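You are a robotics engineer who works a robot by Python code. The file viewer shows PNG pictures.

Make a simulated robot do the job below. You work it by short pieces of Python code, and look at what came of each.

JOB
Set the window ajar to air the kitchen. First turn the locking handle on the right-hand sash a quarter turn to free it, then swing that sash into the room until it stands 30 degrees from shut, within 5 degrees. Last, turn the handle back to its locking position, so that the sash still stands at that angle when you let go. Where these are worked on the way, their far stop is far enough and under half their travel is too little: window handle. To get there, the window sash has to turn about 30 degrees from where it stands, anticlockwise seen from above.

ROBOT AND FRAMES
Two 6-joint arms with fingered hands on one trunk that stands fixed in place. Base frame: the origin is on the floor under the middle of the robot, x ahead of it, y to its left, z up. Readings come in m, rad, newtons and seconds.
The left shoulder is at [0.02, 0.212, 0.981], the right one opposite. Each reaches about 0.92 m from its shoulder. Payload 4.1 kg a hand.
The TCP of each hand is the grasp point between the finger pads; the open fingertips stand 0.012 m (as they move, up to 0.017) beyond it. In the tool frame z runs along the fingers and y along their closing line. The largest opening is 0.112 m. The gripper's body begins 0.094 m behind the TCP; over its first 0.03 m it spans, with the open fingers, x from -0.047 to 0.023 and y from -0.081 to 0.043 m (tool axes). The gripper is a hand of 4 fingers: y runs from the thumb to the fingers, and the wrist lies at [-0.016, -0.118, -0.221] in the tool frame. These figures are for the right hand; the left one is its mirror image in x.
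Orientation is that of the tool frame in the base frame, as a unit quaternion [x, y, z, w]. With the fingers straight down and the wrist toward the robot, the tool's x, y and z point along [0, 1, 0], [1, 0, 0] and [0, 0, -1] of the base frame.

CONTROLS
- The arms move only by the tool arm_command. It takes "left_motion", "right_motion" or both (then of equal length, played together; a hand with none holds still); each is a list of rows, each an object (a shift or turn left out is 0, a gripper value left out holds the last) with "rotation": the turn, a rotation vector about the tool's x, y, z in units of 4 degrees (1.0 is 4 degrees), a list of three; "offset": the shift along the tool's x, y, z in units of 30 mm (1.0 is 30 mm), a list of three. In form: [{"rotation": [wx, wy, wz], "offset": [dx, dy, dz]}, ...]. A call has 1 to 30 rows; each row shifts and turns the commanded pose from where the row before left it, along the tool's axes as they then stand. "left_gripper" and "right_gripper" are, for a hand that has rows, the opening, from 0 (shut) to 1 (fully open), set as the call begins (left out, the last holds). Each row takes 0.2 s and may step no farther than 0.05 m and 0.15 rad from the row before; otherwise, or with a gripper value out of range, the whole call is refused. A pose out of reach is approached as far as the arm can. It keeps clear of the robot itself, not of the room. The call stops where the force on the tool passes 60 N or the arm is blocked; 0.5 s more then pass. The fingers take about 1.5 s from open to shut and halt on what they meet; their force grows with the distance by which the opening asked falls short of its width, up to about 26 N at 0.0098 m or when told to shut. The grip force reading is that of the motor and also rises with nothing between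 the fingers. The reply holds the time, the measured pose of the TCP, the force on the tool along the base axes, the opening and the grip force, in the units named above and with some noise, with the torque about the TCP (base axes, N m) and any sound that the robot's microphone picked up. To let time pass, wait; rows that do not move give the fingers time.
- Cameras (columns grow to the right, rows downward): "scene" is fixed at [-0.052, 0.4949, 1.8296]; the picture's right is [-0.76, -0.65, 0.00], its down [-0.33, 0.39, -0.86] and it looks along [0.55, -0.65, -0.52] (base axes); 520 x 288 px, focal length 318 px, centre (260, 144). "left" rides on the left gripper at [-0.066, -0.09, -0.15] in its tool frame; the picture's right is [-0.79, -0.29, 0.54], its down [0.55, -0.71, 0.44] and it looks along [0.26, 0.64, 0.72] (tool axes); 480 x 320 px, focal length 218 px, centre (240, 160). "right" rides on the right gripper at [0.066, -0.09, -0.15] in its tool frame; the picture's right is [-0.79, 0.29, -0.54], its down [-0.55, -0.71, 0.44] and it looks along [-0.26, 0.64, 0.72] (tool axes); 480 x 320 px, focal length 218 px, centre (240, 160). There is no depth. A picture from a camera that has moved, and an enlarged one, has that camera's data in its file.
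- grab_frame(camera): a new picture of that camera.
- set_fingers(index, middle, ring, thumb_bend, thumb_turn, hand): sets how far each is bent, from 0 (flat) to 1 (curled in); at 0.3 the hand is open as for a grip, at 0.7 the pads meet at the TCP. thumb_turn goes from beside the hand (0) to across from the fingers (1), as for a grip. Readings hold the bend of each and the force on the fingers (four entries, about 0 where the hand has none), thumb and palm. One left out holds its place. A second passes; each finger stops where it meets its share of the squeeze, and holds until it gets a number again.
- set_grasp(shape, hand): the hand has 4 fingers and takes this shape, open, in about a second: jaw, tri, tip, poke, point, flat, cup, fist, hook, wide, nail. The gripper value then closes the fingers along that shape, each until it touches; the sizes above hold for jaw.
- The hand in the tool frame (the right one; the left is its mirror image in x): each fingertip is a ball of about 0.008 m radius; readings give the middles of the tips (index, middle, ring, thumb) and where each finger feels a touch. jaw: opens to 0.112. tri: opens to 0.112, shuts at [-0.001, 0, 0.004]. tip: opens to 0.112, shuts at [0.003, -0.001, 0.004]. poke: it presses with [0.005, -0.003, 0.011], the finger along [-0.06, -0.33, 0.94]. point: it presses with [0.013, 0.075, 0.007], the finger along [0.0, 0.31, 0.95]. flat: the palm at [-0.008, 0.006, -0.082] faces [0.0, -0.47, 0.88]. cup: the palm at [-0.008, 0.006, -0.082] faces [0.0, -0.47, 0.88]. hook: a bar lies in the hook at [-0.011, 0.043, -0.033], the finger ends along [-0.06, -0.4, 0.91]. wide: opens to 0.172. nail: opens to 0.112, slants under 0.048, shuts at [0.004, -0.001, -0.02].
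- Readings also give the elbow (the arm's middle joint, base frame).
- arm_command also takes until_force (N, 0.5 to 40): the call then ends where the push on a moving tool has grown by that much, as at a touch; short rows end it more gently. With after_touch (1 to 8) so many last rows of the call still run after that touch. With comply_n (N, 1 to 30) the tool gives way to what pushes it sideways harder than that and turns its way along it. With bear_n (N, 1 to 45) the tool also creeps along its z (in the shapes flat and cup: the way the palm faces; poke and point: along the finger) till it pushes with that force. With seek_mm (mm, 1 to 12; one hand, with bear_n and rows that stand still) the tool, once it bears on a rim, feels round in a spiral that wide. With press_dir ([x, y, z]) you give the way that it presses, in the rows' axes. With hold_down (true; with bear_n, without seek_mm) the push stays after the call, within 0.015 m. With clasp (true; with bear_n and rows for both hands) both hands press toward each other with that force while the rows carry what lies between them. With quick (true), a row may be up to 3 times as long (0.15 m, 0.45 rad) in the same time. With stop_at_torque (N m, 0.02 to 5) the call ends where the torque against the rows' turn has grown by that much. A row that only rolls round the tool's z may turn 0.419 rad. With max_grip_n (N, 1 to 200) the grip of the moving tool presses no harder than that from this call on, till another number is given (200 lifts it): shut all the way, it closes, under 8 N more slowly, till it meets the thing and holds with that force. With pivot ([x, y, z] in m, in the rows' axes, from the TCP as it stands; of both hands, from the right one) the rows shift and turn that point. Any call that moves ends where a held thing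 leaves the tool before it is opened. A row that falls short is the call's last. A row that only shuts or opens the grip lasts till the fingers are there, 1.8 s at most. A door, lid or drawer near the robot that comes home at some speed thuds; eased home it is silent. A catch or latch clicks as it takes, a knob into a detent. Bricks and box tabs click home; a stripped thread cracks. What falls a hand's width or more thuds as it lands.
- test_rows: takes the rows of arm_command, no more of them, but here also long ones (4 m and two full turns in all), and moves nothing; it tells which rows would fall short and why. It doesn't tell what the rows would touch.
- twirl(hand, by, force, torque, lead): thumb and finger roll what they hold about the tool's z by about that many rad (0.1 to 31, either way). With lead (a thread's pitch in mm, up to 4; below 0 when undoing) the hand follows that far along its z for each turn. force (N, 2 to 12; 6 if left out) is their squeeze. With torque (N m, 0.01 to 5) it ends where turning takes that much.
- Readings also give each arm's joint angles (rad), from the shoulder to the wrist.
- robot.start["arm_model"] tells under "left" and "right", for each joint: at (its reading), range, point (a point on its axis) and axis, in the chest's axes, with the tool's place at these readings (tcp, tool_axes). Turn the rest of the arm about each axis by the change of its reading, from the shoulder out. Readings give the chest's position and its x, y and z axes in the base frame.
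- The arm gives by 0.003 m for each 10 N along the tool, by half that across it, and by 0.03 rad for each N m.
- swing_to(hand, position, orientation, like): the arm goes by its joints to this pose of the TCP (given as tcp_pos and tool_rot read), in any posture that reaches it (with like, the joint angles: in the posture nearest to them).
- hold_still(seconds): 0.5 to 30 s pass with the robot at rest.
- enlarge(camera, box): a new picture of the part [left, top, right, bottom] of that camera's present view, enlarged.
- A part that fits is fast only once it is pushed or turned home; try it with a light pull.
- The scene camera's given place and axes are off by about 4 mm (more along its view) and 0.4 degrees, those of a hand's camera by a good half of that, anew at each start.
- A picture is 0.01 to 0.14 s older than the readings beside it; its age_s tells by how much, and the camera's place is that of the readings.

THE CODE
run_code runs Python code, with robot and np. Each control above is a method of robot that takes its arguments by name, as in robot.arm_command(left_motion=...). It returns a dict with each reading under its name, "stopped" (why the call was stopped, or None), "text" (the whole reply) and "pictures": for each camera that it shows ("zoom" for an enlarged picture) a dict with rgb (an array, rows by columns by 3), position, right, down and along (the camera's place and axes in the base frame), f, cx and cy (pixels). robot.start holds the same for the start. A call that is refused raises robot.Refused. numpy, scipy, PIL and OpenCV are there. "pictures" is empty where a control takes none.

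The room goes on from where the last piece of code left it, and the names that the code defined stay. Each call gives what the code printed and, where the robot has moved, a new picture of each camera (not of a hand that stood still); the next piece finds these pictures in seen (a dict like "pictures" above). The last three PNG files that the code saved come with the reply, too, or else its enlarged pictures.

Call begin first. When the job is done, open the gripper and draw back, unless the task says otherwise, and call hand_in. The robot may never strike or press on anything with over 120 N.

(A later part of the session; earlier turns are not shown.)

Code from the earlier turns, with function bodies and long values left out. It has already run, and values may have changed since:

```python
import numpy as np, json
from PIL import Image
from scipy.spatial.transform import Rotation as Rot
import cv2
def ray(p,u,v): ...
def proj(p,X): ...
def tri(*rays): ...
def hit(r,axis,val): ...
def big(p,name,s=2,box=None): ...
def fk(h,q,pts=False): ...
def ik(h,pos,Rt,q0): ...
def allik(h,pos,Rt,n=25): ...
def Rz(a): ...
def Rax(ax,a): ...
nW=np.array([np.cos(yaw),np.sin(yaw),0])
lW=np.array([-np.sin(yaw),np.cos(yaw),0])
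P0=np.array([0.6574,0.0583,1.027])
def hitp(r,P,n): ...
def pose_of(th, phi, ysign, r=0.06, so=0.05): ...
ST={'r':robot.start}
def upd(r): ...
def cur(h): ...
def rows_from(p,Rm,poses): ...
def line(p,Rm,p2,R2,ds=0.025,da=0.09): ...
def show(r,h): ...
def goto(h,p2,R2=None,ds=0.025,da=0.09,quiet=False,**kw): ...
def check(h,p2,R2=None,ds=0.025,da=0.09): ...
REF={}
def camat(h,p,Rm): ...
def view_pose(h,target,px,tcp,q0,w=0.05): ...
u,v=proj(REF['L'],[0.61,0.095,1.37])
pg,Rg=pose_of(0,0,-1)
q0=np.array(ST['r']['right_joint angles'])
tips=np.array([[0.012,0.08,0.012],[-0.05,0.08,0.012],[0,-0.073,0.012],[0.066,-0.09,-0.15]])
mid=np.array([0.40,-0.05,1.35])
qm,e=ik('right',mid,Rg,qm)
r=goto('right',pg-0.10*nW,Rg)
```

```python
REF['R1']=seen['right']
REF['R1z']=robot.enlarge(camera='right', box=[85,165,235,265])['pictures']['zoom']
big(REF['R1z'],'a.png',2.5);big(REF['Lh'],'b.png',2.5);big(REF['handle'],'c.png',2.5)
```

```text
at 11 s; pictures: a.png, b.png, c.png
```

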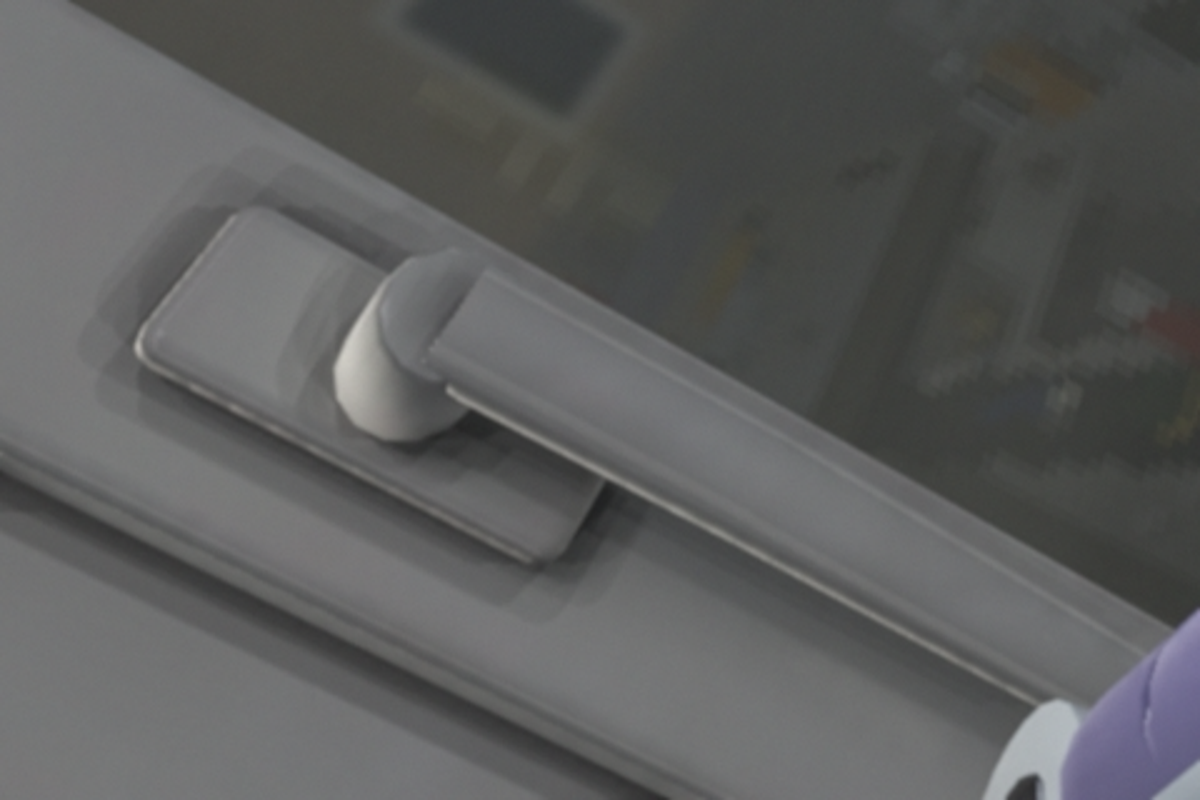

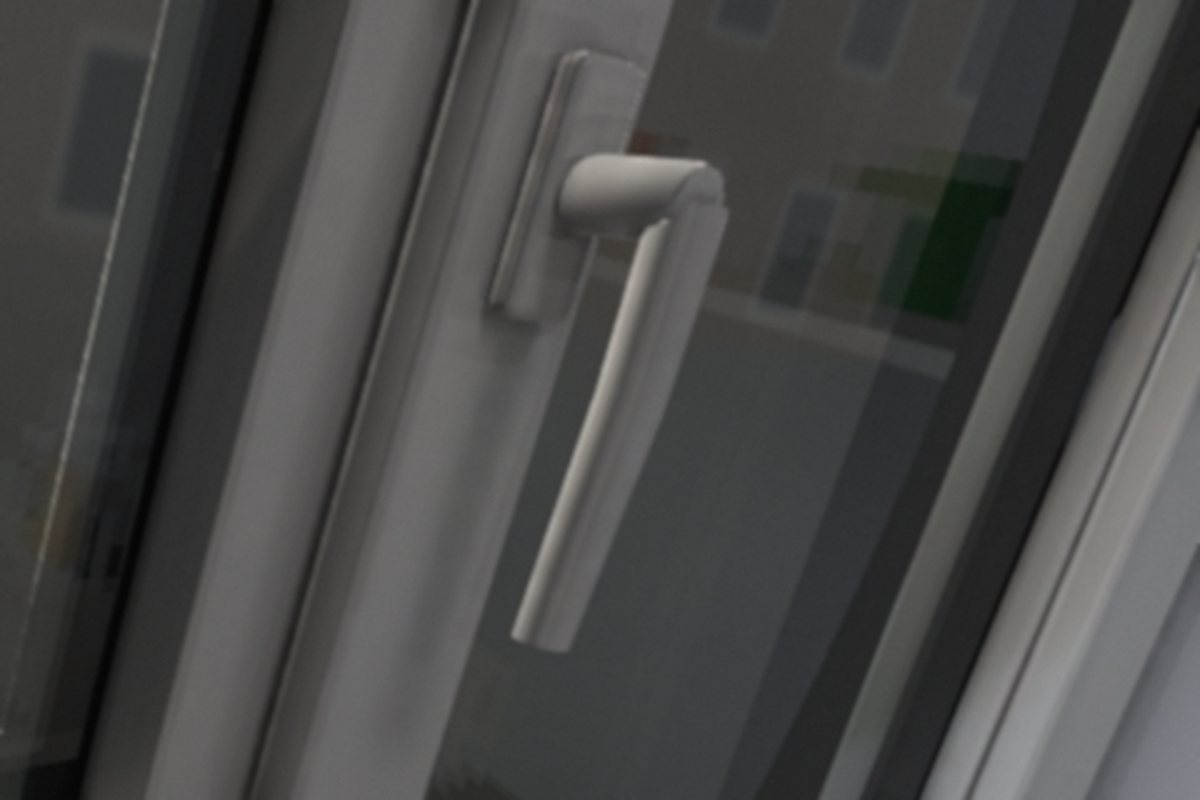

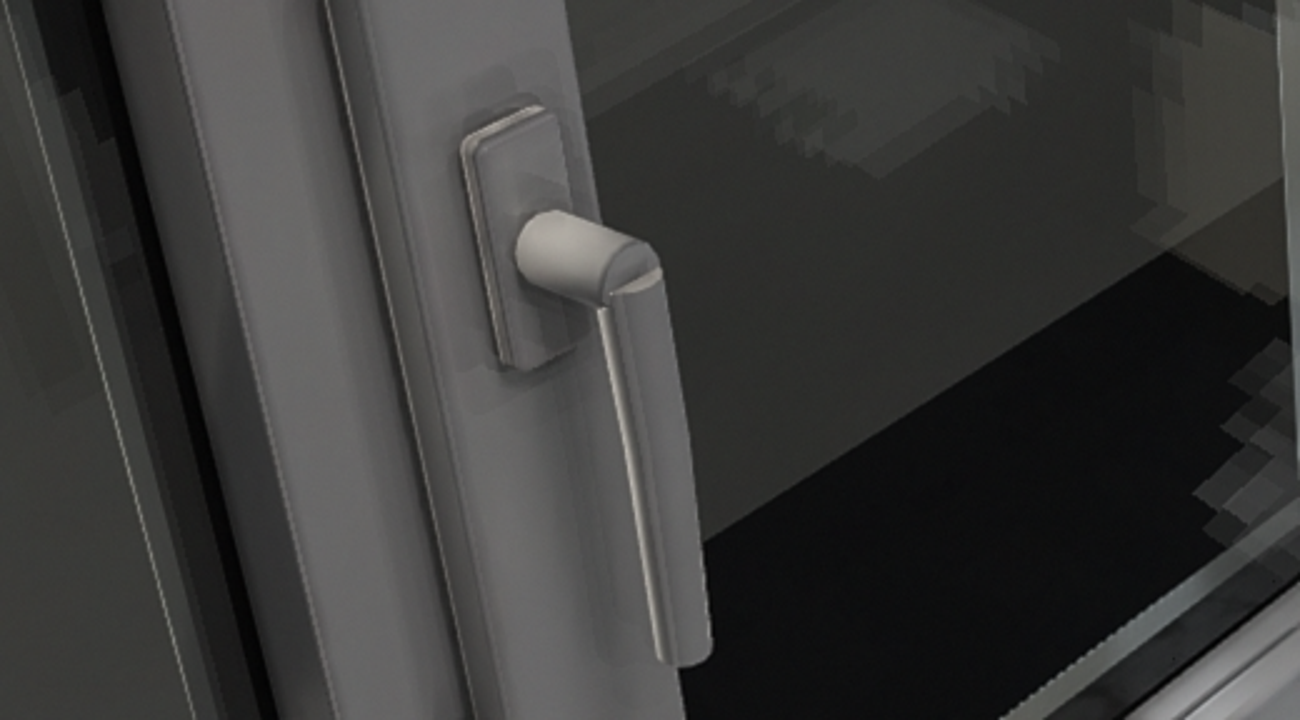

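```python
def T(name,*a):
    X,e=tri(*[ray(REF[k],u/s,v/s) for k,u,v,s in a]);print(name,X,np.round(e,4),'n',round((P0-X)@nW,4),'l',round((X-P0)@lW,4));return X
lt=T('lever top',('R1z',460,310,2.5),('Lh',708,204,2.5),('handle',642,287,2.5),('R0z',222,263,1))
ne=T('neck end',('R1z',445,312,2.5),('Lh',695,196,2.5),('handle',630,276,2.5),('R0z',218,258,1))
ne2=T('neck end hands',('R1z',445,312,2.5),('Lh',695,196,2.5),('R0z',218,258,1))
a=T('tl',('R1z',147,352,2.5),('Lh',583,55,2.5),('handle',478,150,2.5),('R0z',90,262,1))
b=T('bl',('R1z',545,563,2.5),('Lh',508,312,2.5),('handle',515,367,2.5))
c=T('tr',('R1z',250,208,2.5),('Lh',643,70,2.5),('handle',553,110,2.5),('R0z',155,175,1))
print('centre',(b+c)/2)
T('end',('Lh',552,648,2.5),('handle',694,660,2.5))
T('hinge',('L',409,191,1),('hinge',279,97,1))
big(REF['L'],'a.png',6,(300,150,460,260));big(REF['bottom'],'b.png',2.5)
```

```text
lever top [0.6076 0.0852 1.4187] [0.002  0.004  0.0034 0.0017] n 0.0458 l 0.0333
neck end [0.6122 0.0854 1.4204] [0.0021 0.0041 0.0034 0.0017] n 0.0412 l 0.0328
neck end hands [0.611  0.0843 1.4207] [0.0024 0.0034 0.0013] n 0.0426 l 0.0319
tl [0.6457 0.1027 1.4518] [0.0024 0.0044 0.0028 0.0016] n 0.0057 l 0.0455
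bl [0.6441 0.1042 1.3868] [0.0028 0.0029 0.0037] n 0.0071 l 0.0473
tr [0.6483 0.0777 1.4527] [0.0019 0.0038 0.003  0.0016] n 0.0064 l 0.0205
centre [0.6462 0.091  1.4198]
end [0.6033 0.0934 1.304 ] [0.0019 0.0019] n 0.049 l 0.042
hinge [ 0.7007 -0.3675  1.1146] [0.0002 0.0002] n 0.0134 l -0.4278
at 11 s; pictures: a.png, b.png
```

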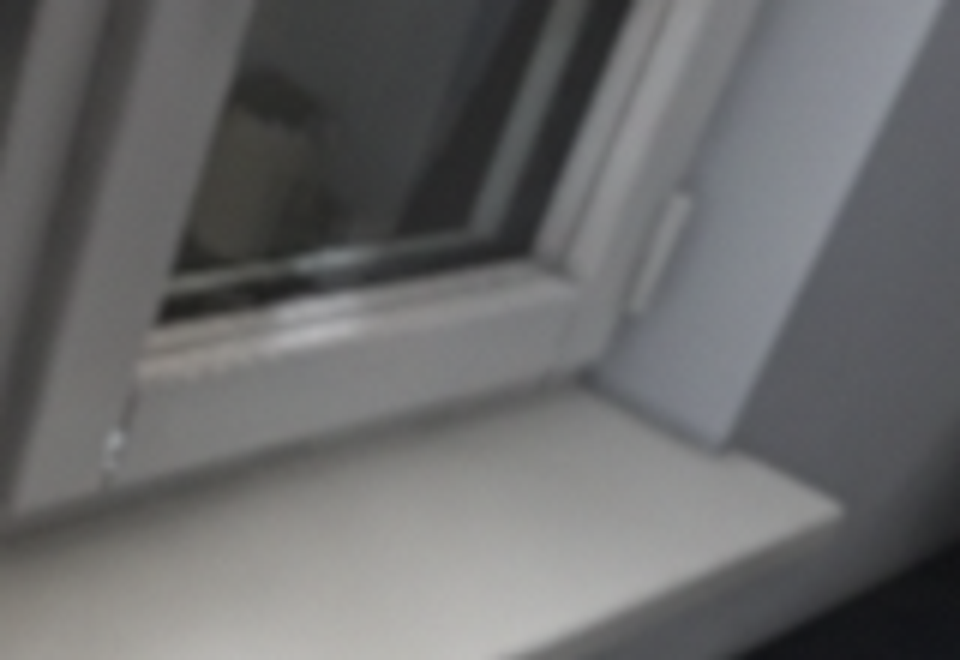

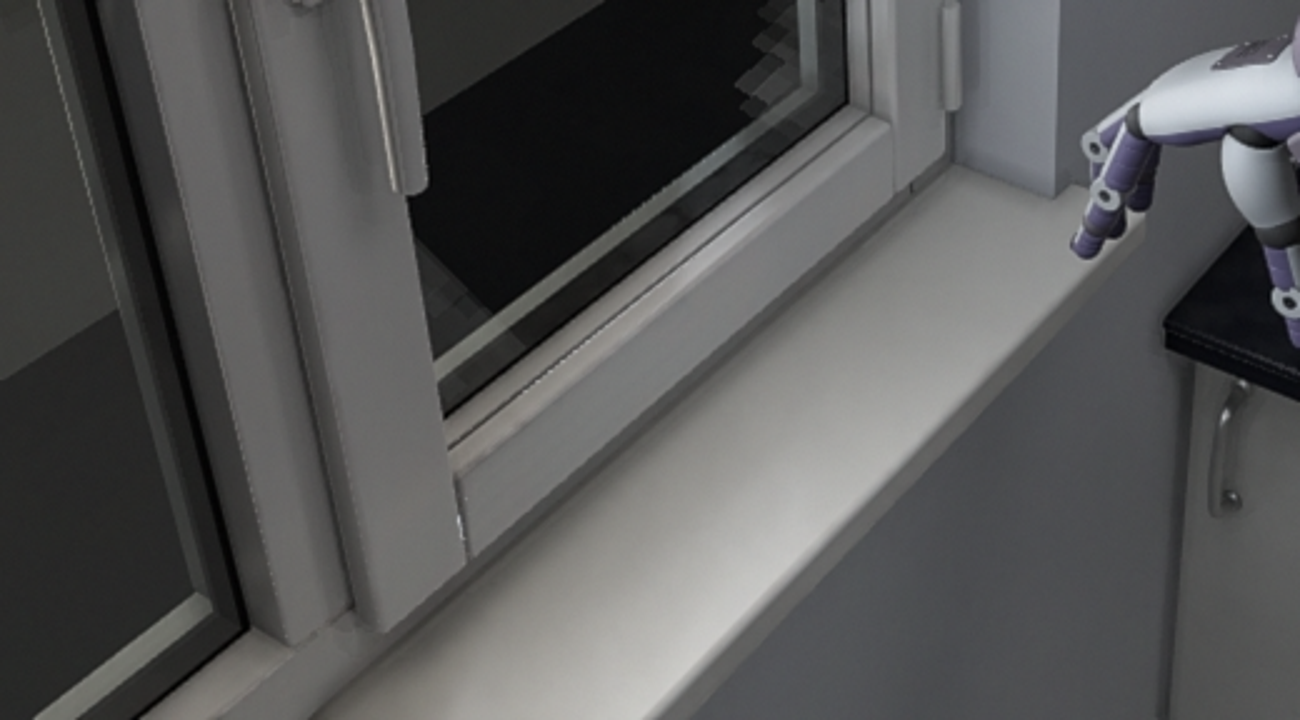

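```python
def W(n,l,z): return P0-n*nW+l*lW+np.array([0,0,z-P0[2]])
def toW(p): return np.array([(P0-p)@nW,(p-P0)@lW,p[2]])
r=goto('right',W(0.08,0.034,1.345),Rg,right_gripper=0.6,until_force=8)
print(r['right_fingertips'])
def looks(Lbox=None):
    p,_=cur('right')
    u,v=proj(REF['L'],p+[0,0,0.02]);a=robot.enlarge(camera='left', box=[u-75,v-50,u+75,v+50])['pictures']['zoom']
    u,v=proj(REF['scene'],p+[0,0,0.02]);b=robot.enlarge(camera='scene', box=[u-65,v-36,u+65,v+36])['pictures']['zoom']
    c=robot.enlarge(camera='right', box=[100,90,310,310])['pictures']['zoom']
    return a,b,c
A,B,C=looks()
```

```text
t 14.5 stopped None
   tcp_pos [0.5739, 0.0808, 1.3449]
   tool_rot [0.707, 0.045, 0.704, -0.045]
   force [0.4, -0.5, 1.1]
   ft_torque [-0.02, -0.01, 0.03]
   grip_width 0.0674
   gripper_force 0.1
   finger forces [0.0, 0.0, 0.1, 0.1, 0.1, 0.0]
   joint angles [-1.002, 0.808, 0.0, 0.792, 1.401, -1.499, -0.269]
[[0.01, 0.0406, 0.0053], [-0.0103, 0.0417, 0.0043], [-0.0315, 0.0422, 0.0], [0.0004, -0.0418, 0.0027]]
at 14 s; pictures: scene, right, 024_zoom.png, 025_zoom.png, 026_zoom.png
```

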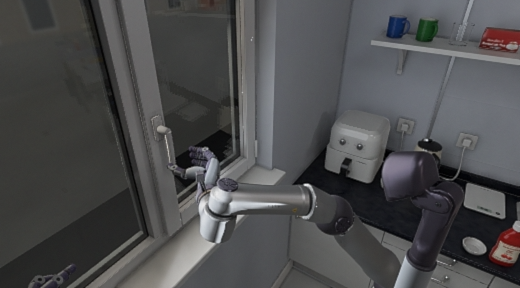

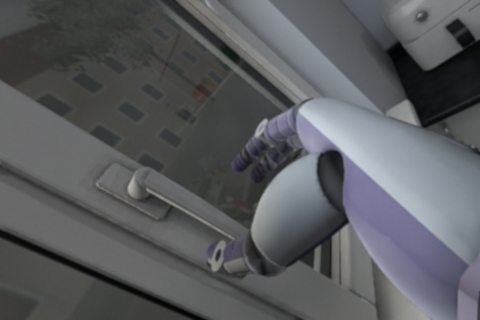

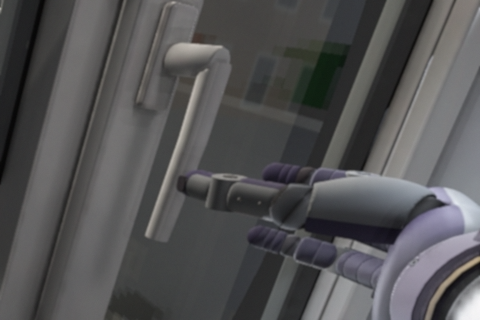

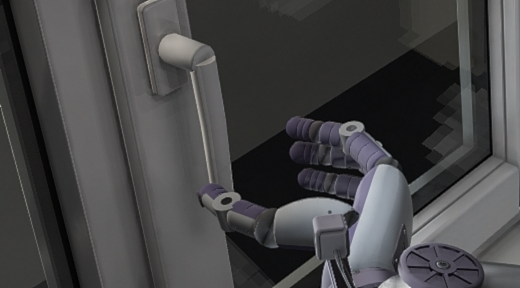

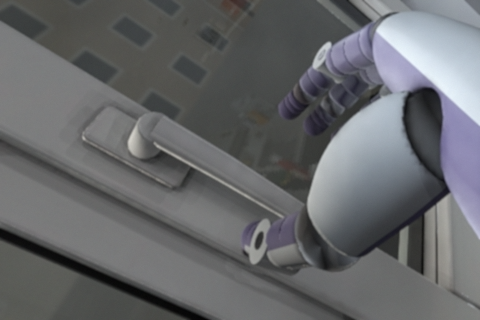

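```python
from PIL import ImageDraw
def overlay(p,pts,name,s=2.5,rad=0.008):
    im=Image.fromarray(np.asarray(p['rgb']).astype(np.uint8));im=im.resize((int(im.width*s),int(im.height*s)),Image.BICUBIC)
    d=ImageDraw.Draw(im)
    for X in pts:
        u,v=proj(p,X)*s;rr=rad*p['f']*s/((X-p['position'])@p['along'])
        d.ellipse([u-rr,v-rr,u+rr,v+rr],outline=(255,0,0));d.ellipse([u-2,v-2,u+2,v+2],fill=(255,0,0))
    im.save(name)
def tipsW():
    p,Rm=cur('right');return p+np.array(ST['r']['right_fingertips'])@Rm.T
tp=list(tipsW())+[ne]
overlay(A,tp,'a.png');overlay(B,tp,'b.png');overlay(C,tp,'c.png')
```

```text
at 14 s; pictures: a.png, b.png, c.png
```

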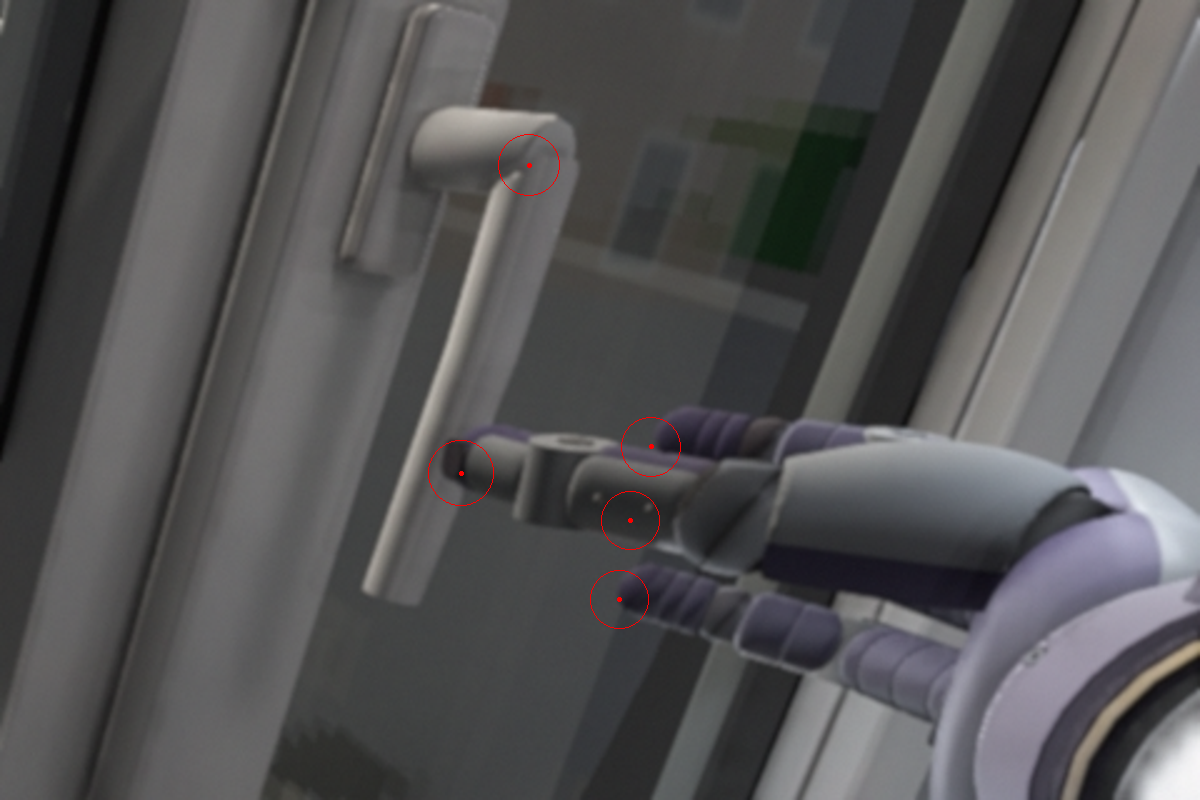

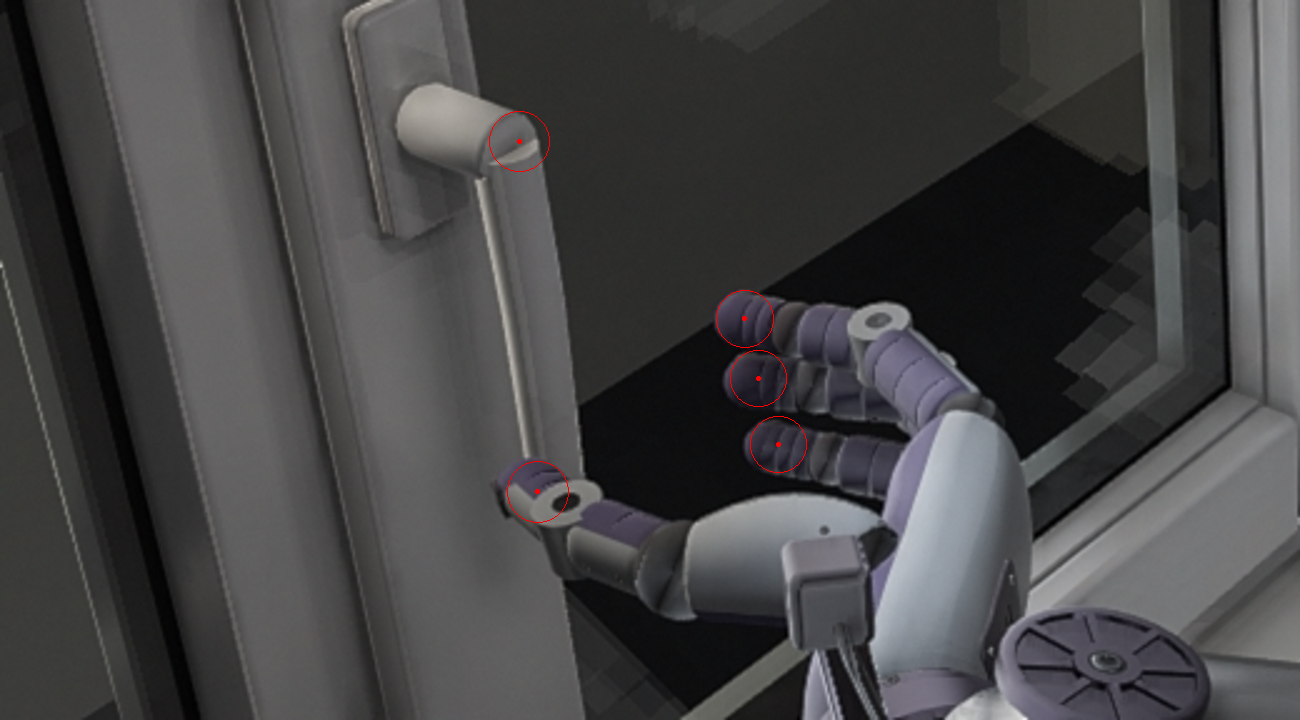

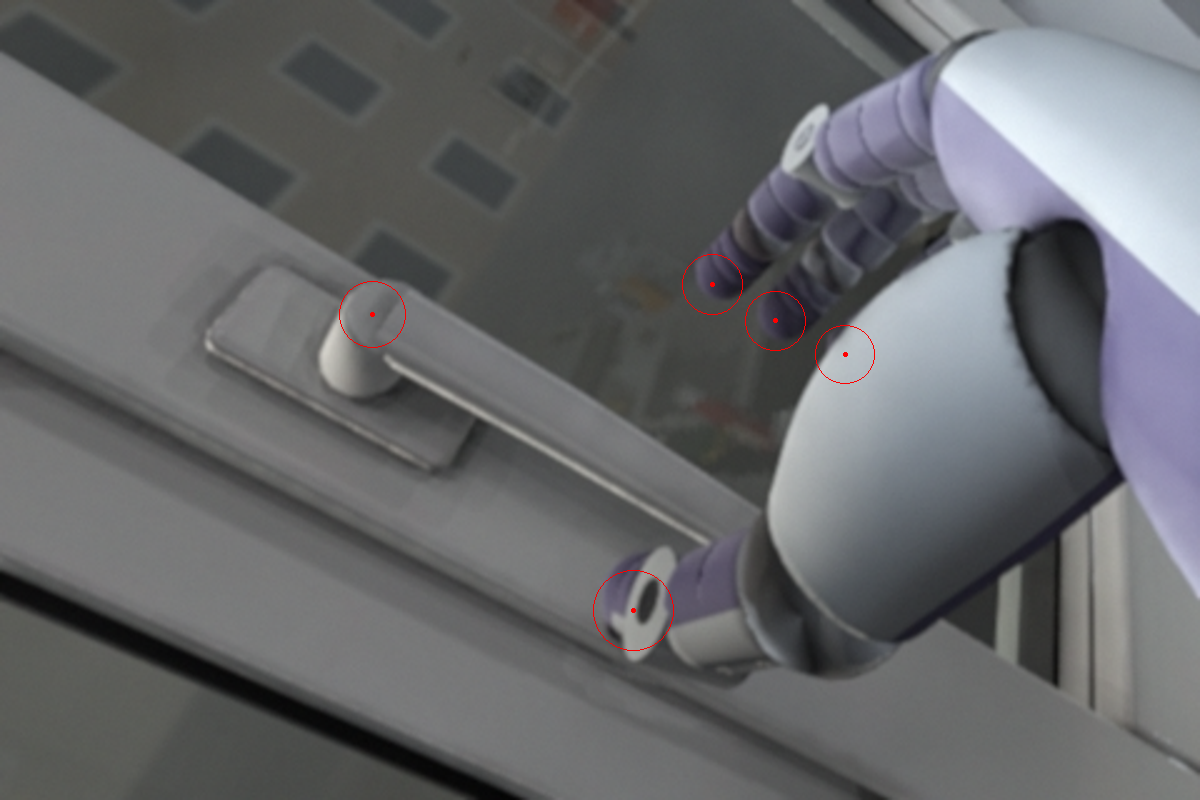

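```python
OFF={'A':(28,-13),'B':(-4,0),'C':(6,-9)};PI={'A':A,'B':B,'C':C}
def T2(name,**kw):
    X,e=tri(*[ray(PI[k],(u-OFF[k][0])/2.5,(v-OFF[k][1])/2.5) for k,(u,v) in kw.items()]);print(name,X,np.round(e,4),toW(X));return X
ne=T2('neck',A=(548,148),B=(510,147),C=(382,312))
T2('levertop',A=(559,157),B=(520,157),C=(392,311))
T2('end',A=(400,600),C=(382,312)) if False else None
T2('tl',A=(437,6),B=(357,22),C=(212,345))
T2('bl',A=(358,265),B=(395,235),C=(435,468))
T2('br',A=(410,277),C=(478,400))
```

```text
neck [0.6134 0.0866 1.4197] [0.0016 0.0007 0.001 ] [0.0399 0.0339 1.4197]
levertop [0.6096 0.0863 1.4179] [0.0015 0.0007 0.001 ] [0.0437 0.0341 1.4179]
tl [0.6483 0.104  1.4512] [0.0021 0.0002 0.0023] [0.003  0.0465 1.4512]
bl [0.6494 0.104  1.3848] [0.0009 0.0009 0.0006] [0.0019 0.0463 1.3848]
br [0.6495 0.0825 1.3837] [0.0006 0.0006] [0.0047 0.0251 1.3837]
at 14 s; pictures: none, as the robot has not moved
```

```python
r=goto('right',W(0.037,0.034,1.347),Rg,ds=0.01,until_force=6)
Z={'offset':[0,0,0],'rotation':[0,0,0]}
r=upd(robot.arm_command(right_motion=[Z]*6,right_gripper=0.0,max_grip_n=8))
r=upd(robot.hold_still(seconds=0.6))
print(r['text'])
A2,B2,C2=looks()
```

```text
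t 16.6 stopped None
   tcp_pos [0.617, 0.0883, 1.347]
   tool_rot [0.703, 0.049, 0.708, -0.048]
   force [-0.3, 0.5, 0.6]
   ft_torque [-0.03, 0.01, -0.01]
   grip_width 0.0674
   gripper_force 0.1
   finger forces [0.1, 0.0, 0.0, 0.1, 0.0, 0.0]
   joint angles [-0.946, 0.93, 0.0, 0.545, 1.41, -1.414, -0.379]
t: 20.7
left_tcp_pos: [0.3989, 0.4364, 1.3017]
left_tool_rot: [0.674, 0.573, -0.158, 0.438]
left_force: [0.2, -0.6, -0.7]
left_mean force: [0.3, 0.09, 0.25]
left_ft_torque: [-0.04, 0.0, 0.02]
left_grip_width: 0.1117
left_gripper_force: 0.0
left_shape: jaw
left_bend: [0.3, 0.3, 0.3, 0.3, 0.97]
left_finger forces: [0.0, 0.1, 0.0, 0.0, 0.1, 0.0]
left_fingertips: [[-0.0124, 0.0632, 0.0044], [0.0106, 0.0638, 0.003], [0.0343, 0.0639, -0.0004], [0.0002, -0.0638, 0.0017]]
left_joint angles: [0.768, 0.101, 0.0, 0.911, 1.1, 1.592, -0.449]
left_elbow: [0.0725, 0.3874, 1.308]
right_tcp_pos: [0.617, 0.0862, 1.3474]
right_tool_rot: [0.703, 0.049, 0.708, -0.047]
right_force: [1.5, -3.2, -0.1]
right_mean force: [0.42, -2.87, -0.12]
right_ft_torque: [-0.05, -0.04, 0.0]
right_grip_width: 0.0101
right_gripper_force: 7.8
right_shape: jaw
right_bend: [0.66, 0.66, 0.66, 0.65, 1.0]
right_finger forces: [4.8, 3.1, 1.4, 0.1, 6.7, 0.0]
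right_fingertips: [[0.0074, 0.0125, 0.0052], [-0.0111, 0.0132, 0.005], [-0.0299, 0.0136, -0.0006], [-0.0004, -0.015, 0.0022]]
right_touch: [[0.0064, 0.0074, 0.0039], [-0.0114, 0.007, 0.0028], [-0.0305, 0.0069, -0.0003], [-0.0004, -0.0094, 0.0019]]
right_joint angles: [-0.944, 0.929, 0.0, 0.546, 1.408, -1.414, -0.377]
right_elbow: [0.2092, -0.0342, 1.2498]
chest position: [-0.0005, 0.0005, 0.9799]
chest axes: [[1.0, 0.0, 0.0], [0.0, 1.0, 0.0001], [0.0, -0.0001, 1.0]]
at 21 s; pictures: scene, right, 031_zoom.png, 032_zoom.png, 033_zoom.png
```

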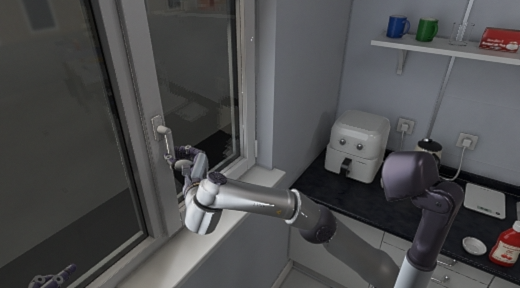

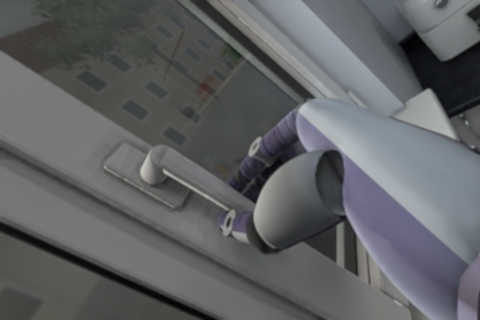

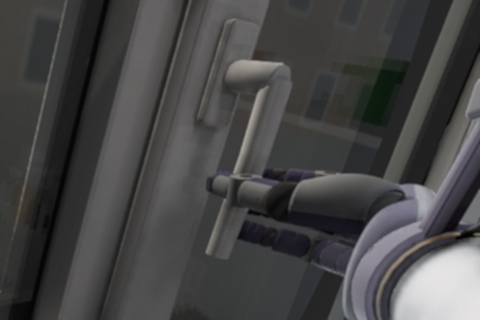

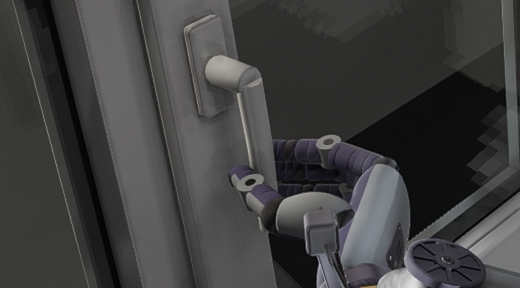

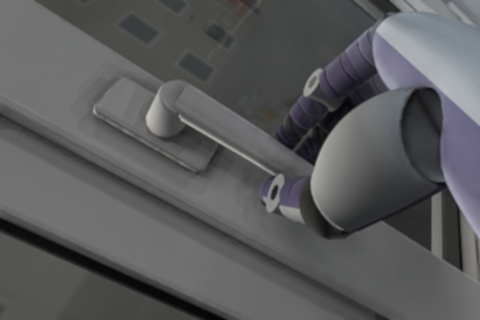

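```python
r=upd(robot.arm_command(right_motion=[Z]*4,right_gripper=0.0,max_grip_n=200))
def brief(r=None):
    r=r or ST['r'];p,Rm=cur('right')
    F=np.array(r.get('right_mean force',r['right_force']))
    roll=np.degrees(np.arctan2(Rm[2,1],Rm[2,0]));yw=np.degrees(np.arctan2(Rm[1,2],Rm[0,2]))-7.6
    print('t',r['t'],r['stopped'],'W',toW(p),'roll %.1f yaw %.1f'%(roll,yw),'Ftool',(Rm.T@F).round(1),'Ttool',(Rm.T@np.array(r['right_ft_torque'])).round(2),'w',r['right_grip_width'],r['right_finger forces'])
    for ln in r['text'].split('\n'):
        if 'sound' in ln.lower() or 'heard' in ln.lower() or 'click' in ln.lower(): print('   ',ln)
brief();print(r.get('right_touch'))
G0=cur('right')
piv=[0.0712,-0.001,0.0]
def turn(deg,step=3.0,**kw):
    n=int(np.ceil(abs(deg)/step))
    rows=[{'rotation':[0,0,-deg/n/4],'offset':[0,0,0]}]*n+[Z]*2
    r=upd(robot.arm_command(right_motion=rows,pivot=piv,**kw));brief();return r
r=turn(4,2,until_force=15)
if not r['stopped']: r=turn(6,2,until_force=15)
print(r.get('right_touch'))
A2,B2,C2=looks()
```

```text
t 21.6 None W [0.0362 0.0332 1.3475] roll 0.4 yaw 0.2 Ftool [0.3 3.2 0.9] Ttool [-0.04 -0.02 -0.1 ] w 0.0092 [14.0, 8.0, 3.5, 0.0, 22.8, 0.1]
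[[0.0073, 0.0067, 0.0018], [-0.0108, 0.0071, 0.0026], [-0.0298, 0.0076, -0.0016], [0.0, -0.0094, 0.0013]]
t 22.8 None W [0.0352 0.0328 1.3472] roll 4.2 yaw 0.4 Ftool [ 0.7 -4.5  0.7] Ttool [-0.04 -0.06  0.06] w 0.0086 [12.6, 6.4, 1.0, 0.0, 24.6, 0.0]
t 24.2 None W [0.0363 0.0303 1.3491] roll 10.0 yaw 1.2 Ftool [  2.  -13.5   3.5] Ttool [ 0.01 -0.01  0.13] w 0.0076 [12.2, 3.4, 0.0, 0.0, 27.2, 0.1]
[[0.0074, 0.0052, 0.0012], [-0.0104, 0.0029, 0.0012], None, [0.0011, -0.0119, 0.0]]
at 24 s; pictures: scene, right, 038_zoom.png, 039_zoom.png, 040_zoom.png
```

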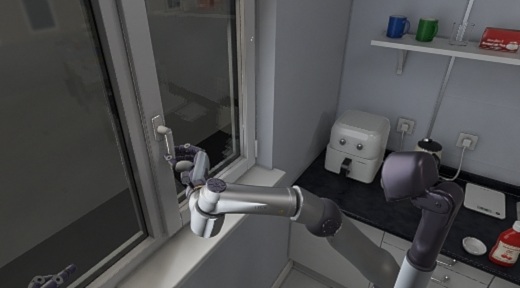

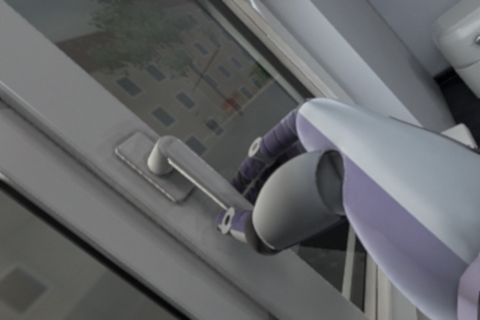

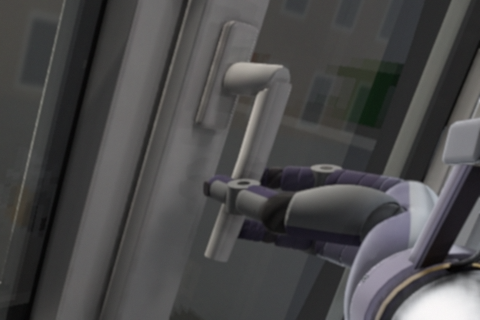

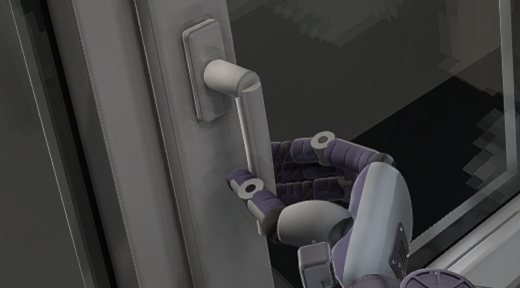

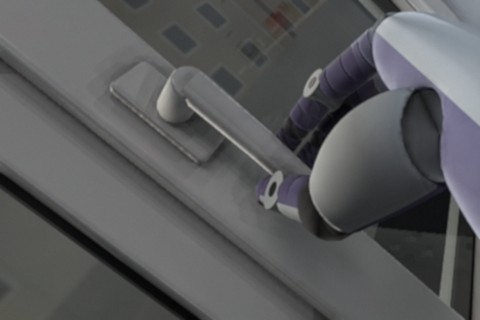

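```python
r=turn(-10,2)
r=turn(-4,2,until_force=12)
if not r['stopped']: r=turn(-4,2,until_force=12)
print(r.get('right_touch'))
A2,B2,C2=looks()
```

```text
t 25.7 None W [0.0349 0.0327 1.3486] roll 0.3 yaw 0.3 Ftool [1.4 2.3 4.9] Ttool [ 0.    0.02 -0.09] w 0.0067 [13.1, 5.2, 5.3, 0.0, 22.3, 0.1]
t 26.8 None W [0.0344 0.0347 1.3487] roll -3.6 yaw 0.2 Ftool [2.3 8.6 6. ] Ttool [-0.01  0.07 -0.23] w 0.0066 [14.4, 6.5, 7.9, 0.0, 20.4, 0.1]
t 27.8 None W [0.0339 0.035  1.3495] roll -7.2 yaw -0.1 Ftool [ 3.3 14.9  5.7] Ttool [ 0.04  0.08 -0.39] w 0.0074 [14.8, 8.2, 10.1, 0.0, 19.2, 0.1]
[[0.0074, 0.0089, -0.0015], [-0.0118, 0.01, 0.0002], [-0.0308, 0.0141, -0.0024], [-0.0021, -0.0044, -0.0006]]
at 28 s; pictures: scene, right, 045_zoom.png, 046_zoom.png, 047_zoom.png
```

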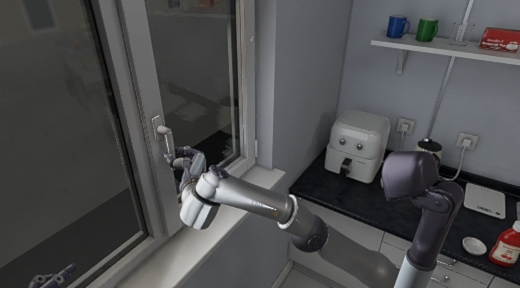

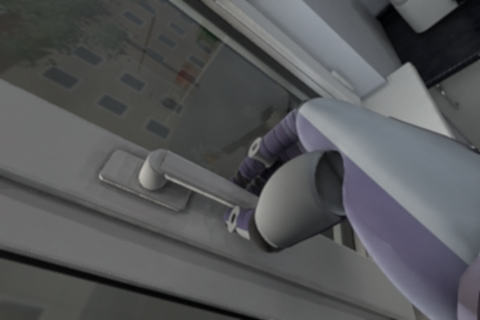

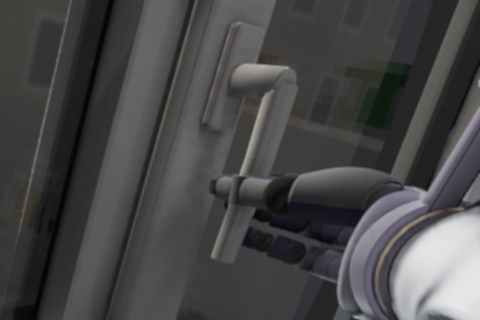

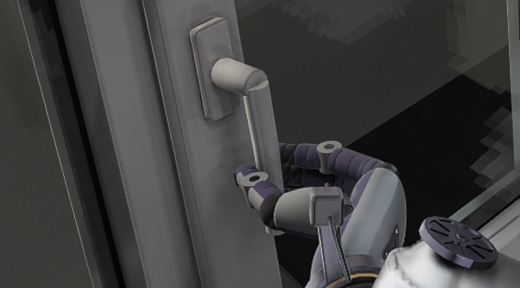

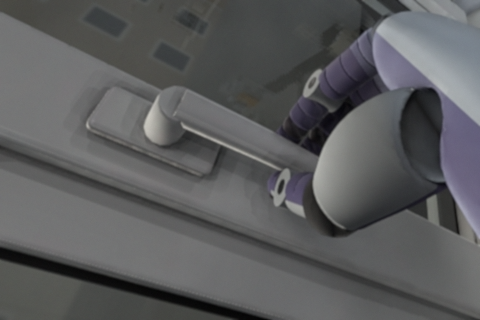

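```python
r=turn(8,2)
r=upd(robot.arm_command(right_motion=[Z]*4,right_gripper=0.35));brief()
r=goto('right',W(0.036,0.0325,1.3265),Rg,ds=0.01,quiet=True,until_force=6);brief()
r=upd(robot.arm_command(right_motion=[Z]*6,right_gripper=0.0));brief()
print(r.get('right_touch'))
piv=[0.092,0.0,0.0]
def tq():
    r=ST['r'];p,Rm=cur('right');F=Rm.T@np.array(r.get('right_mean force',r['right_force']));Tt=Rm.T@np.array(r['right_ft_torque'])
    return Tt[2]-piv[0]*F[1]
A2,B2,C2=looks()
```

```text
t 29.1 None W [0.0326 0.0352 1.3471] roll 0.4 yaw 0.7 Ftool [0.8 0.5 9.2] Ttool [ 0.06  0.13 -0.12] w 0.0073 [12.3, 6.3, 5.8, 0.0, 20.8, 0.0]
t 32.2 None W [0.0296 0.0346 1.3475] roll 0.8 yaw 0.6 Ftool [0.3 0.2 0.7] Ttool [-0.02  0.    0.01] w 0.04 [0.0, 0.0, 0.1, 0.0, 0.0, 0.0]
t 33.5 None W [0.0438 0.0317 1.3256] roll -0.6 yaw 0.1 Ftool [ 0.9  0.6 -0.3] Ttool [ 0.03 -0.    0.  ] w 0.04 [0.0, 0.0, 0.1, 0.1, 0.0, 0.1]
t 35.9 None W [0.0439 0.0312 1.3257] roll -0.4 yaw -0.1 Ftool [-0.1  1.  -0.2] Ttool [ 0.01  0.01 -0.08] w 0.0109 [12.8, 8.1, 3.8, 0.0, 22.5, 0.1]
[[0.0069, 0.0073, 0.0035], [-0.0109, 0.0073, 0.0049], [-0.0292, 0.0055, 0.0022], [-0.0001, -0.0102, 0.0034]]
at 36 s; pictures: scene, right, 053_zoom.png, 054_zoom.png, 055_zoom.png
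```

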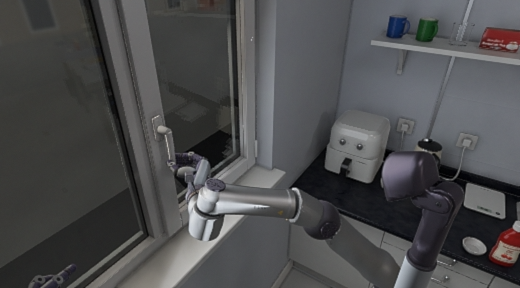

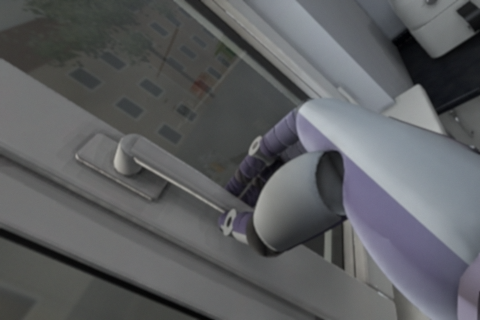

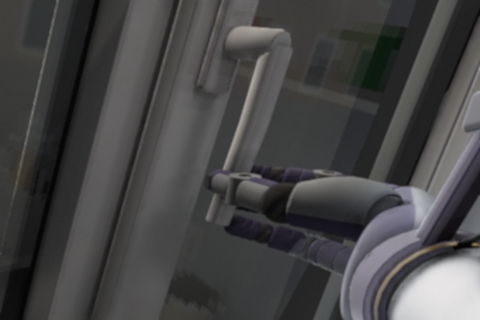

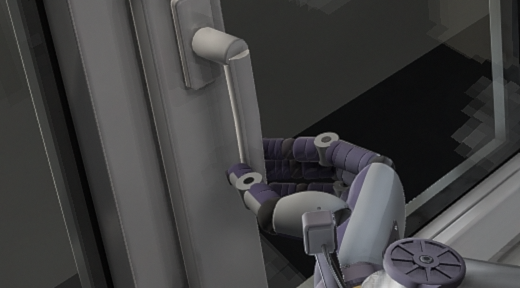

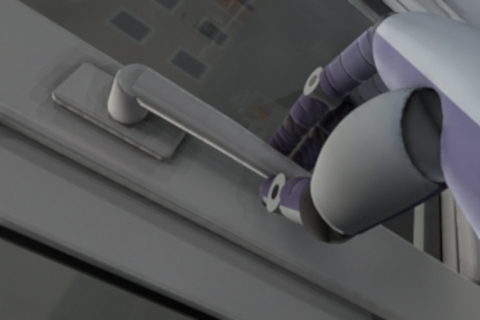

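```python
r=upd(robot.arm_command(right_motion=[Z]*3,right_gripper=0.3));brief()
r=upd(robot.arm_command(right_motion=[{'offset':[0,-0.0005/0.03,0.0035/0.03]}]*2+[Z]*2,until_force=6));brief()
r=upd(robot.arm_command(right_motion=[Z]*6,right_gripper=0.0));brief()
print(r.get('right_touch'))
G0=cur('right');CMD=0
for k in range(4):
    r=turn(3,1.5,until_force=15);CMD+=3
    print('   cmd',CMD,'torque %.2f'%tq(),r.get('right_touch'))
    if r['stopped'] or abs(tq())>2.0:break
A2,B2,C2=looks()
```

```text
t 37.7 None W [0.044  0.0318 1.3257] roll -0.8 yaw 0.0 Ftool [ 0.   0.9 -0.2] Ttool [-0.03 -0.01  0.01] w 0.0326 [0.1, 0.1, 0.0, 0.0, 0.0, 0.1]
t 38.7 None W [0.0349 0.0333 1.3262] roll -0.7 yaw 0.0 Ftool [-0.4 -0.2 -0.1] Ttool [ 0.04 -0.04  0.02] w 0.0326 [0.1, 0.0, 0.1, 0.0, 0.0, 0.1]
t 41.1 None W [0.0357 0.033  1.3261] roll -0.4 yaw -0.1 Ftool [0.4 0.3 1.9] Ttool [ 0.03  0.03 -0.17] w 0.0079 [12.7, 7.1, 4.4, 0.0, 23.5, 0.0]
[[0.0069, 0.0083, 0.0004], [-0.0108, 0.0075, 0.0021], [-0.029, 0.0083, -0.0006], [0.0004, -0.0078, -0.0003]]
t 42.1 None W [0.0339 0.0318 1.3269] roll 2.4 yaw 0.3 Ftool [ 3.4 -8.1  5.8] Ttool [ 0.01 -0.   -0.02] w 0.0077 [11.8, 6.2, 2.4, 0.0, 25.8, 0.1]
   cmd 3 torque 0.72 [[0.0066, 0.0061, 0.0], [-0.0112, 0.0057, 0.0008], [-0.0286, 0.0065, -0.0011], [0.001, -0.0081, -0.0014]]
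t 43.2 None W [0.0343 0.031  1.3265] roll 5.4 yaw 0.4 Ftool [  3.  -12.6   6. ] Ttool [-0.01  0.02  0.03] w 0.0069 [10.8, 5.3, 1.2, 0.1, 27.3, 0.0]
   cmd 6 torque 1.19 [[0.0066, 0.0057, 0.0005], [-0.0119, 0.0041, 0.001], [-0.0295, 0.004, -0.0024], [0.0007, -0.0092, -0.0013]]
t 44.2 None W [0.0348 0.0292 1.3266] roll 8.5 yaw 0.9 Ftool [  4.4 -18.2   8.6] Ttool [-0.04 -0.01  0.03] w 0.0069 [10.0, 4.4, 0.0, 0.1, 28.6, 0.0]
   cmd 9 torque 1.71 [[0.0066, 0.0051, 0.0001], [-0.0108, 0.002, 0.0004], None, [0.0019, -0.011, -0.0014]]
t 45.2 None W [0.0344 0.0279 1.3259] roll 11.2 yaw 1.0 Ftool [  6.4 -22.9   7.3] Ttool [-0.   -0.03  0.02] w 0.007 [8.9, 3.0, 0.0, 0.0, 30.8, 0.0]
   cmd 12 torque 2.13 [[0.0076, 0.0026, 0.0], [-0.0105, 0.0002, 0.0004], None, [0.003, -0.0125, -0.0008]]
at 45 s; pictures: scene, right, 064_zoom.png, 065_zoom.png, 066_zoom.png
```

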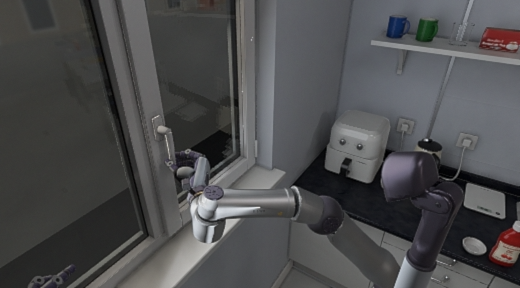

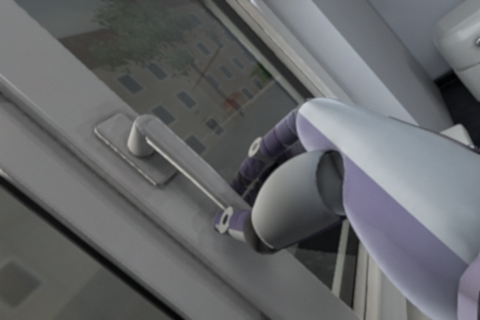

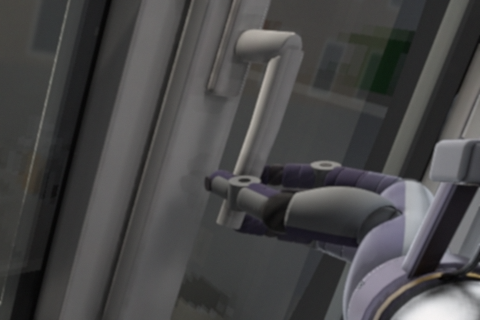

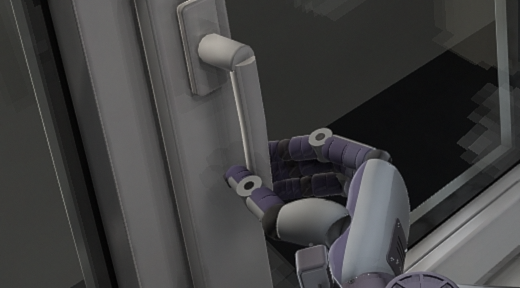

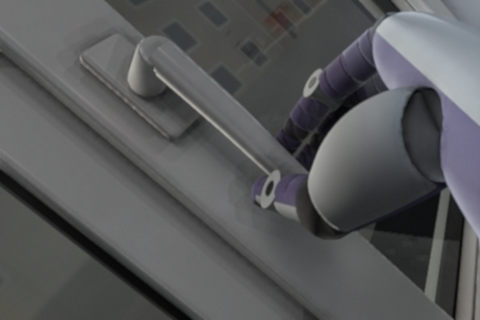

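```python
def lever():
    r=ST['r'];p,Rm=cur('right');t=r.get('right_touch')
    y=(t[0][1]+t[3][1])/2 if t and t[0] and t[3] else 0
    w=toW(p+Rm@np.array([0.003,y,0]))
    return np.degrees(np.arctan2(0.033-w[1],1.4185-w[2]))
print(lever())
r=turn(-12,2);CMD-=12
for k in range(5):
    r=turn(-3,1.5,until_force=15);CMD-=3
    print('   cmd',CMD,'torque %.2f lever %.1f'%(tq(),lever()),r.get('right_touch'))
    if r['stopped'] or abs(tq())>2.0:break
A2,B2,C2=looks()
```

```text
-0.21130772179389062
t 46.9 None W [0.0338 0.0328 1.327 ] roll -0.4 yaw -0.4 Ftool [0.8 1.9 6. ] Ttool [-0.04  0.04 -0.22] w 0.008 [12.3, 7.9, 4.2, 0.0, 22.8, 0.0]
t 48.0 None W [0.0327 0.0345 1.3256] roll -3.0 yaw -0.4 Ftool [0.3 8.  6.4] Ttool [-0.    0.05 -0.32] w 0.0072 [12.7, 9.7, 6.0, 0.0, 21.0, 0.0]
   cmd -3 torque -1.05 lever -0.3 [[0.0067, 0.0087, -0.0023], [-0.0107, 0.0086, 0.0004], [-0.029, 0.0099, -0.0027], [0.0004, -0.007, -0.0022]]
t 49.1 None W [0.0309 0.0351 1.3262] roll -5.8 yaw -0.5 Ftool [ 1.1 14.4  8.6] Ttool [ 0.05  0.09 -0.45] w 0.0072 [13.9, 11.1, 8.1, 0.0, 19.3, 0.0]
   cmd -6 torque -1.77 lever -0.0 [[0.0067, 0.0091, -0.0038], [-0.011, 0.0093, -0.0017], [-0.029, 0.0123, -0.0024], [0.0019, -0.0056, -0.0027]]
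t 50.1 None W [0.0323 0.0384 1.3267] roll -9.0 yaw -0.6 Ftool [ 2.7 17.3 12.7] Ttool [ 0.07  0.01 -0.31] w 0.007 [15.7, 10.0, 7.2, 0.0, 18.7, 0.1]
   cmd -9 torque -1.90 lever -0.6 [[0.0072, 0.0106, -0.0044], [-0.0125, 0.0129, -0.0017], [-0.029, 0.0158, -0.003], [0.0011, -0.0025, -0.0037]]
t 51.3 None W [0.0303 0.0395 1.3282] roll -12.2 yaw -0.9 Ftool [ 4.5 23.4 12.6] Ttool [ 0.18  0.07 -0.38] w 0.0072 [17.2, 12.4, 8.5, 0.1, 17.3, 0.1]
   cmd -12 torque -2.53 lever -0.2 [[0.0067, 0.0127, -0.0054], [-0.0121, 0.0159, -0.0029], [-0.0303, 0.0202, -0.0038], [0.0009, -0.0015, -0.0045]]
at 51 s; pictures: scene, right, 073_zoom.png, 074_zoom.png, 075_zoom.png
```

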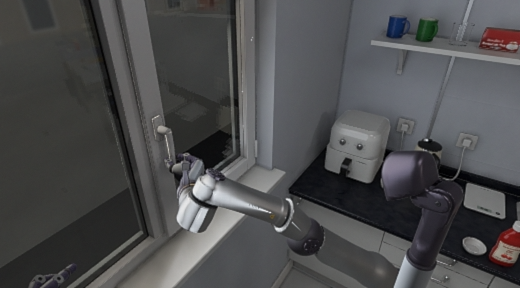

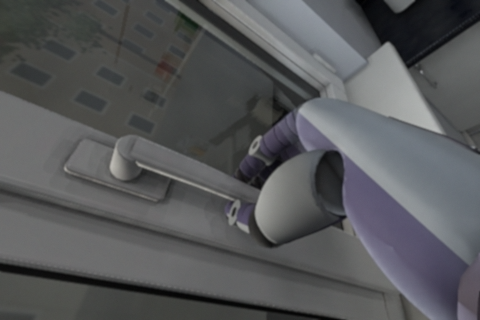

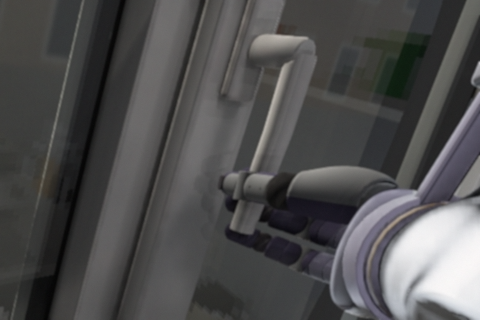

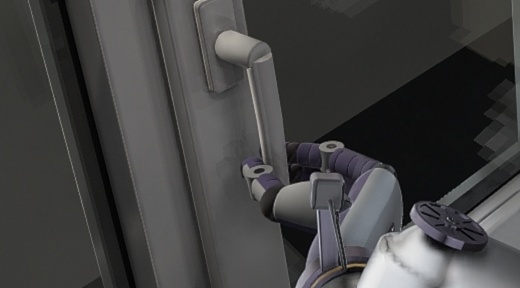

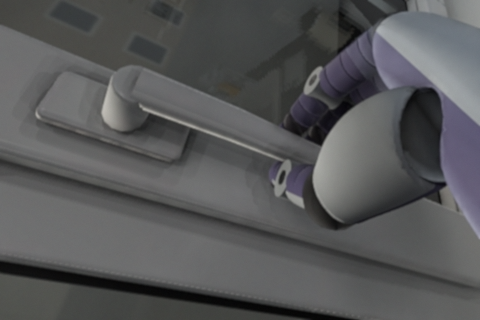

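```python
def hz(): return robot.enlarge(camera='scene', box=[110,105,230,175])['pictures']['zoom']
Hcw=hz()
r=turn(12,2);CMD+=12
H0=hz()
def g(p): return cv2.cvtColor(np.asarray(p['rgb']).astype(np.uint8),cv2.COLOR_RGB2GRAY).astype(float)
def ridge(p,rows=range(130,200,10)):
    G=g(p);out=[]
    for v in rows:
        u0=int(240+(v-125)*0.165);seg=G[v-2:v+3,u0-8:u0+12].mean(0);i=seg.argmax()
        i=min(max(i,1),len(seg)-2);a,b,c=seg[i-1:i+2];out.append(u0-8+i+0.5*(a-c)/(a-2*b+c))
    return np.round(out,2)
for n,p in [('ref',REF['handle']),('cw',Hcw),('now',H0)]: print(n,ridge(p))
im=np.hstack([np.asarray(p['rgb'])[20:288,160:340] for p in (REF['handle'],Hcw,H0)]).astype(np.uint8)
Image.fromarray(im).resize((im.shape[1]*2,im.shape[0]*2),Image.BICUBIC).save('a.png')
```

```text
t 52.9 None W [0.0307 0.0355 1.326 ] roll -0.6 yaw 0.4 Ftool [ 2.5 -5.  17.7] Ttool [ 0.06  0.11 -0.02] w 0.0063 [13.1, 7.8, 3.0, 0.1, 22.8, 0.1]
ref [240.56 242.43 244.39 246.37 248.38 250.3  252.04]
cw [242.24 244.2  246.17 248.14 250.12 252.04 253.42]
now [242.26 244.21 246.19 248.17 250.13 252.08 253.5 ]
at 53 s; pictures: scene, right, a.png
```

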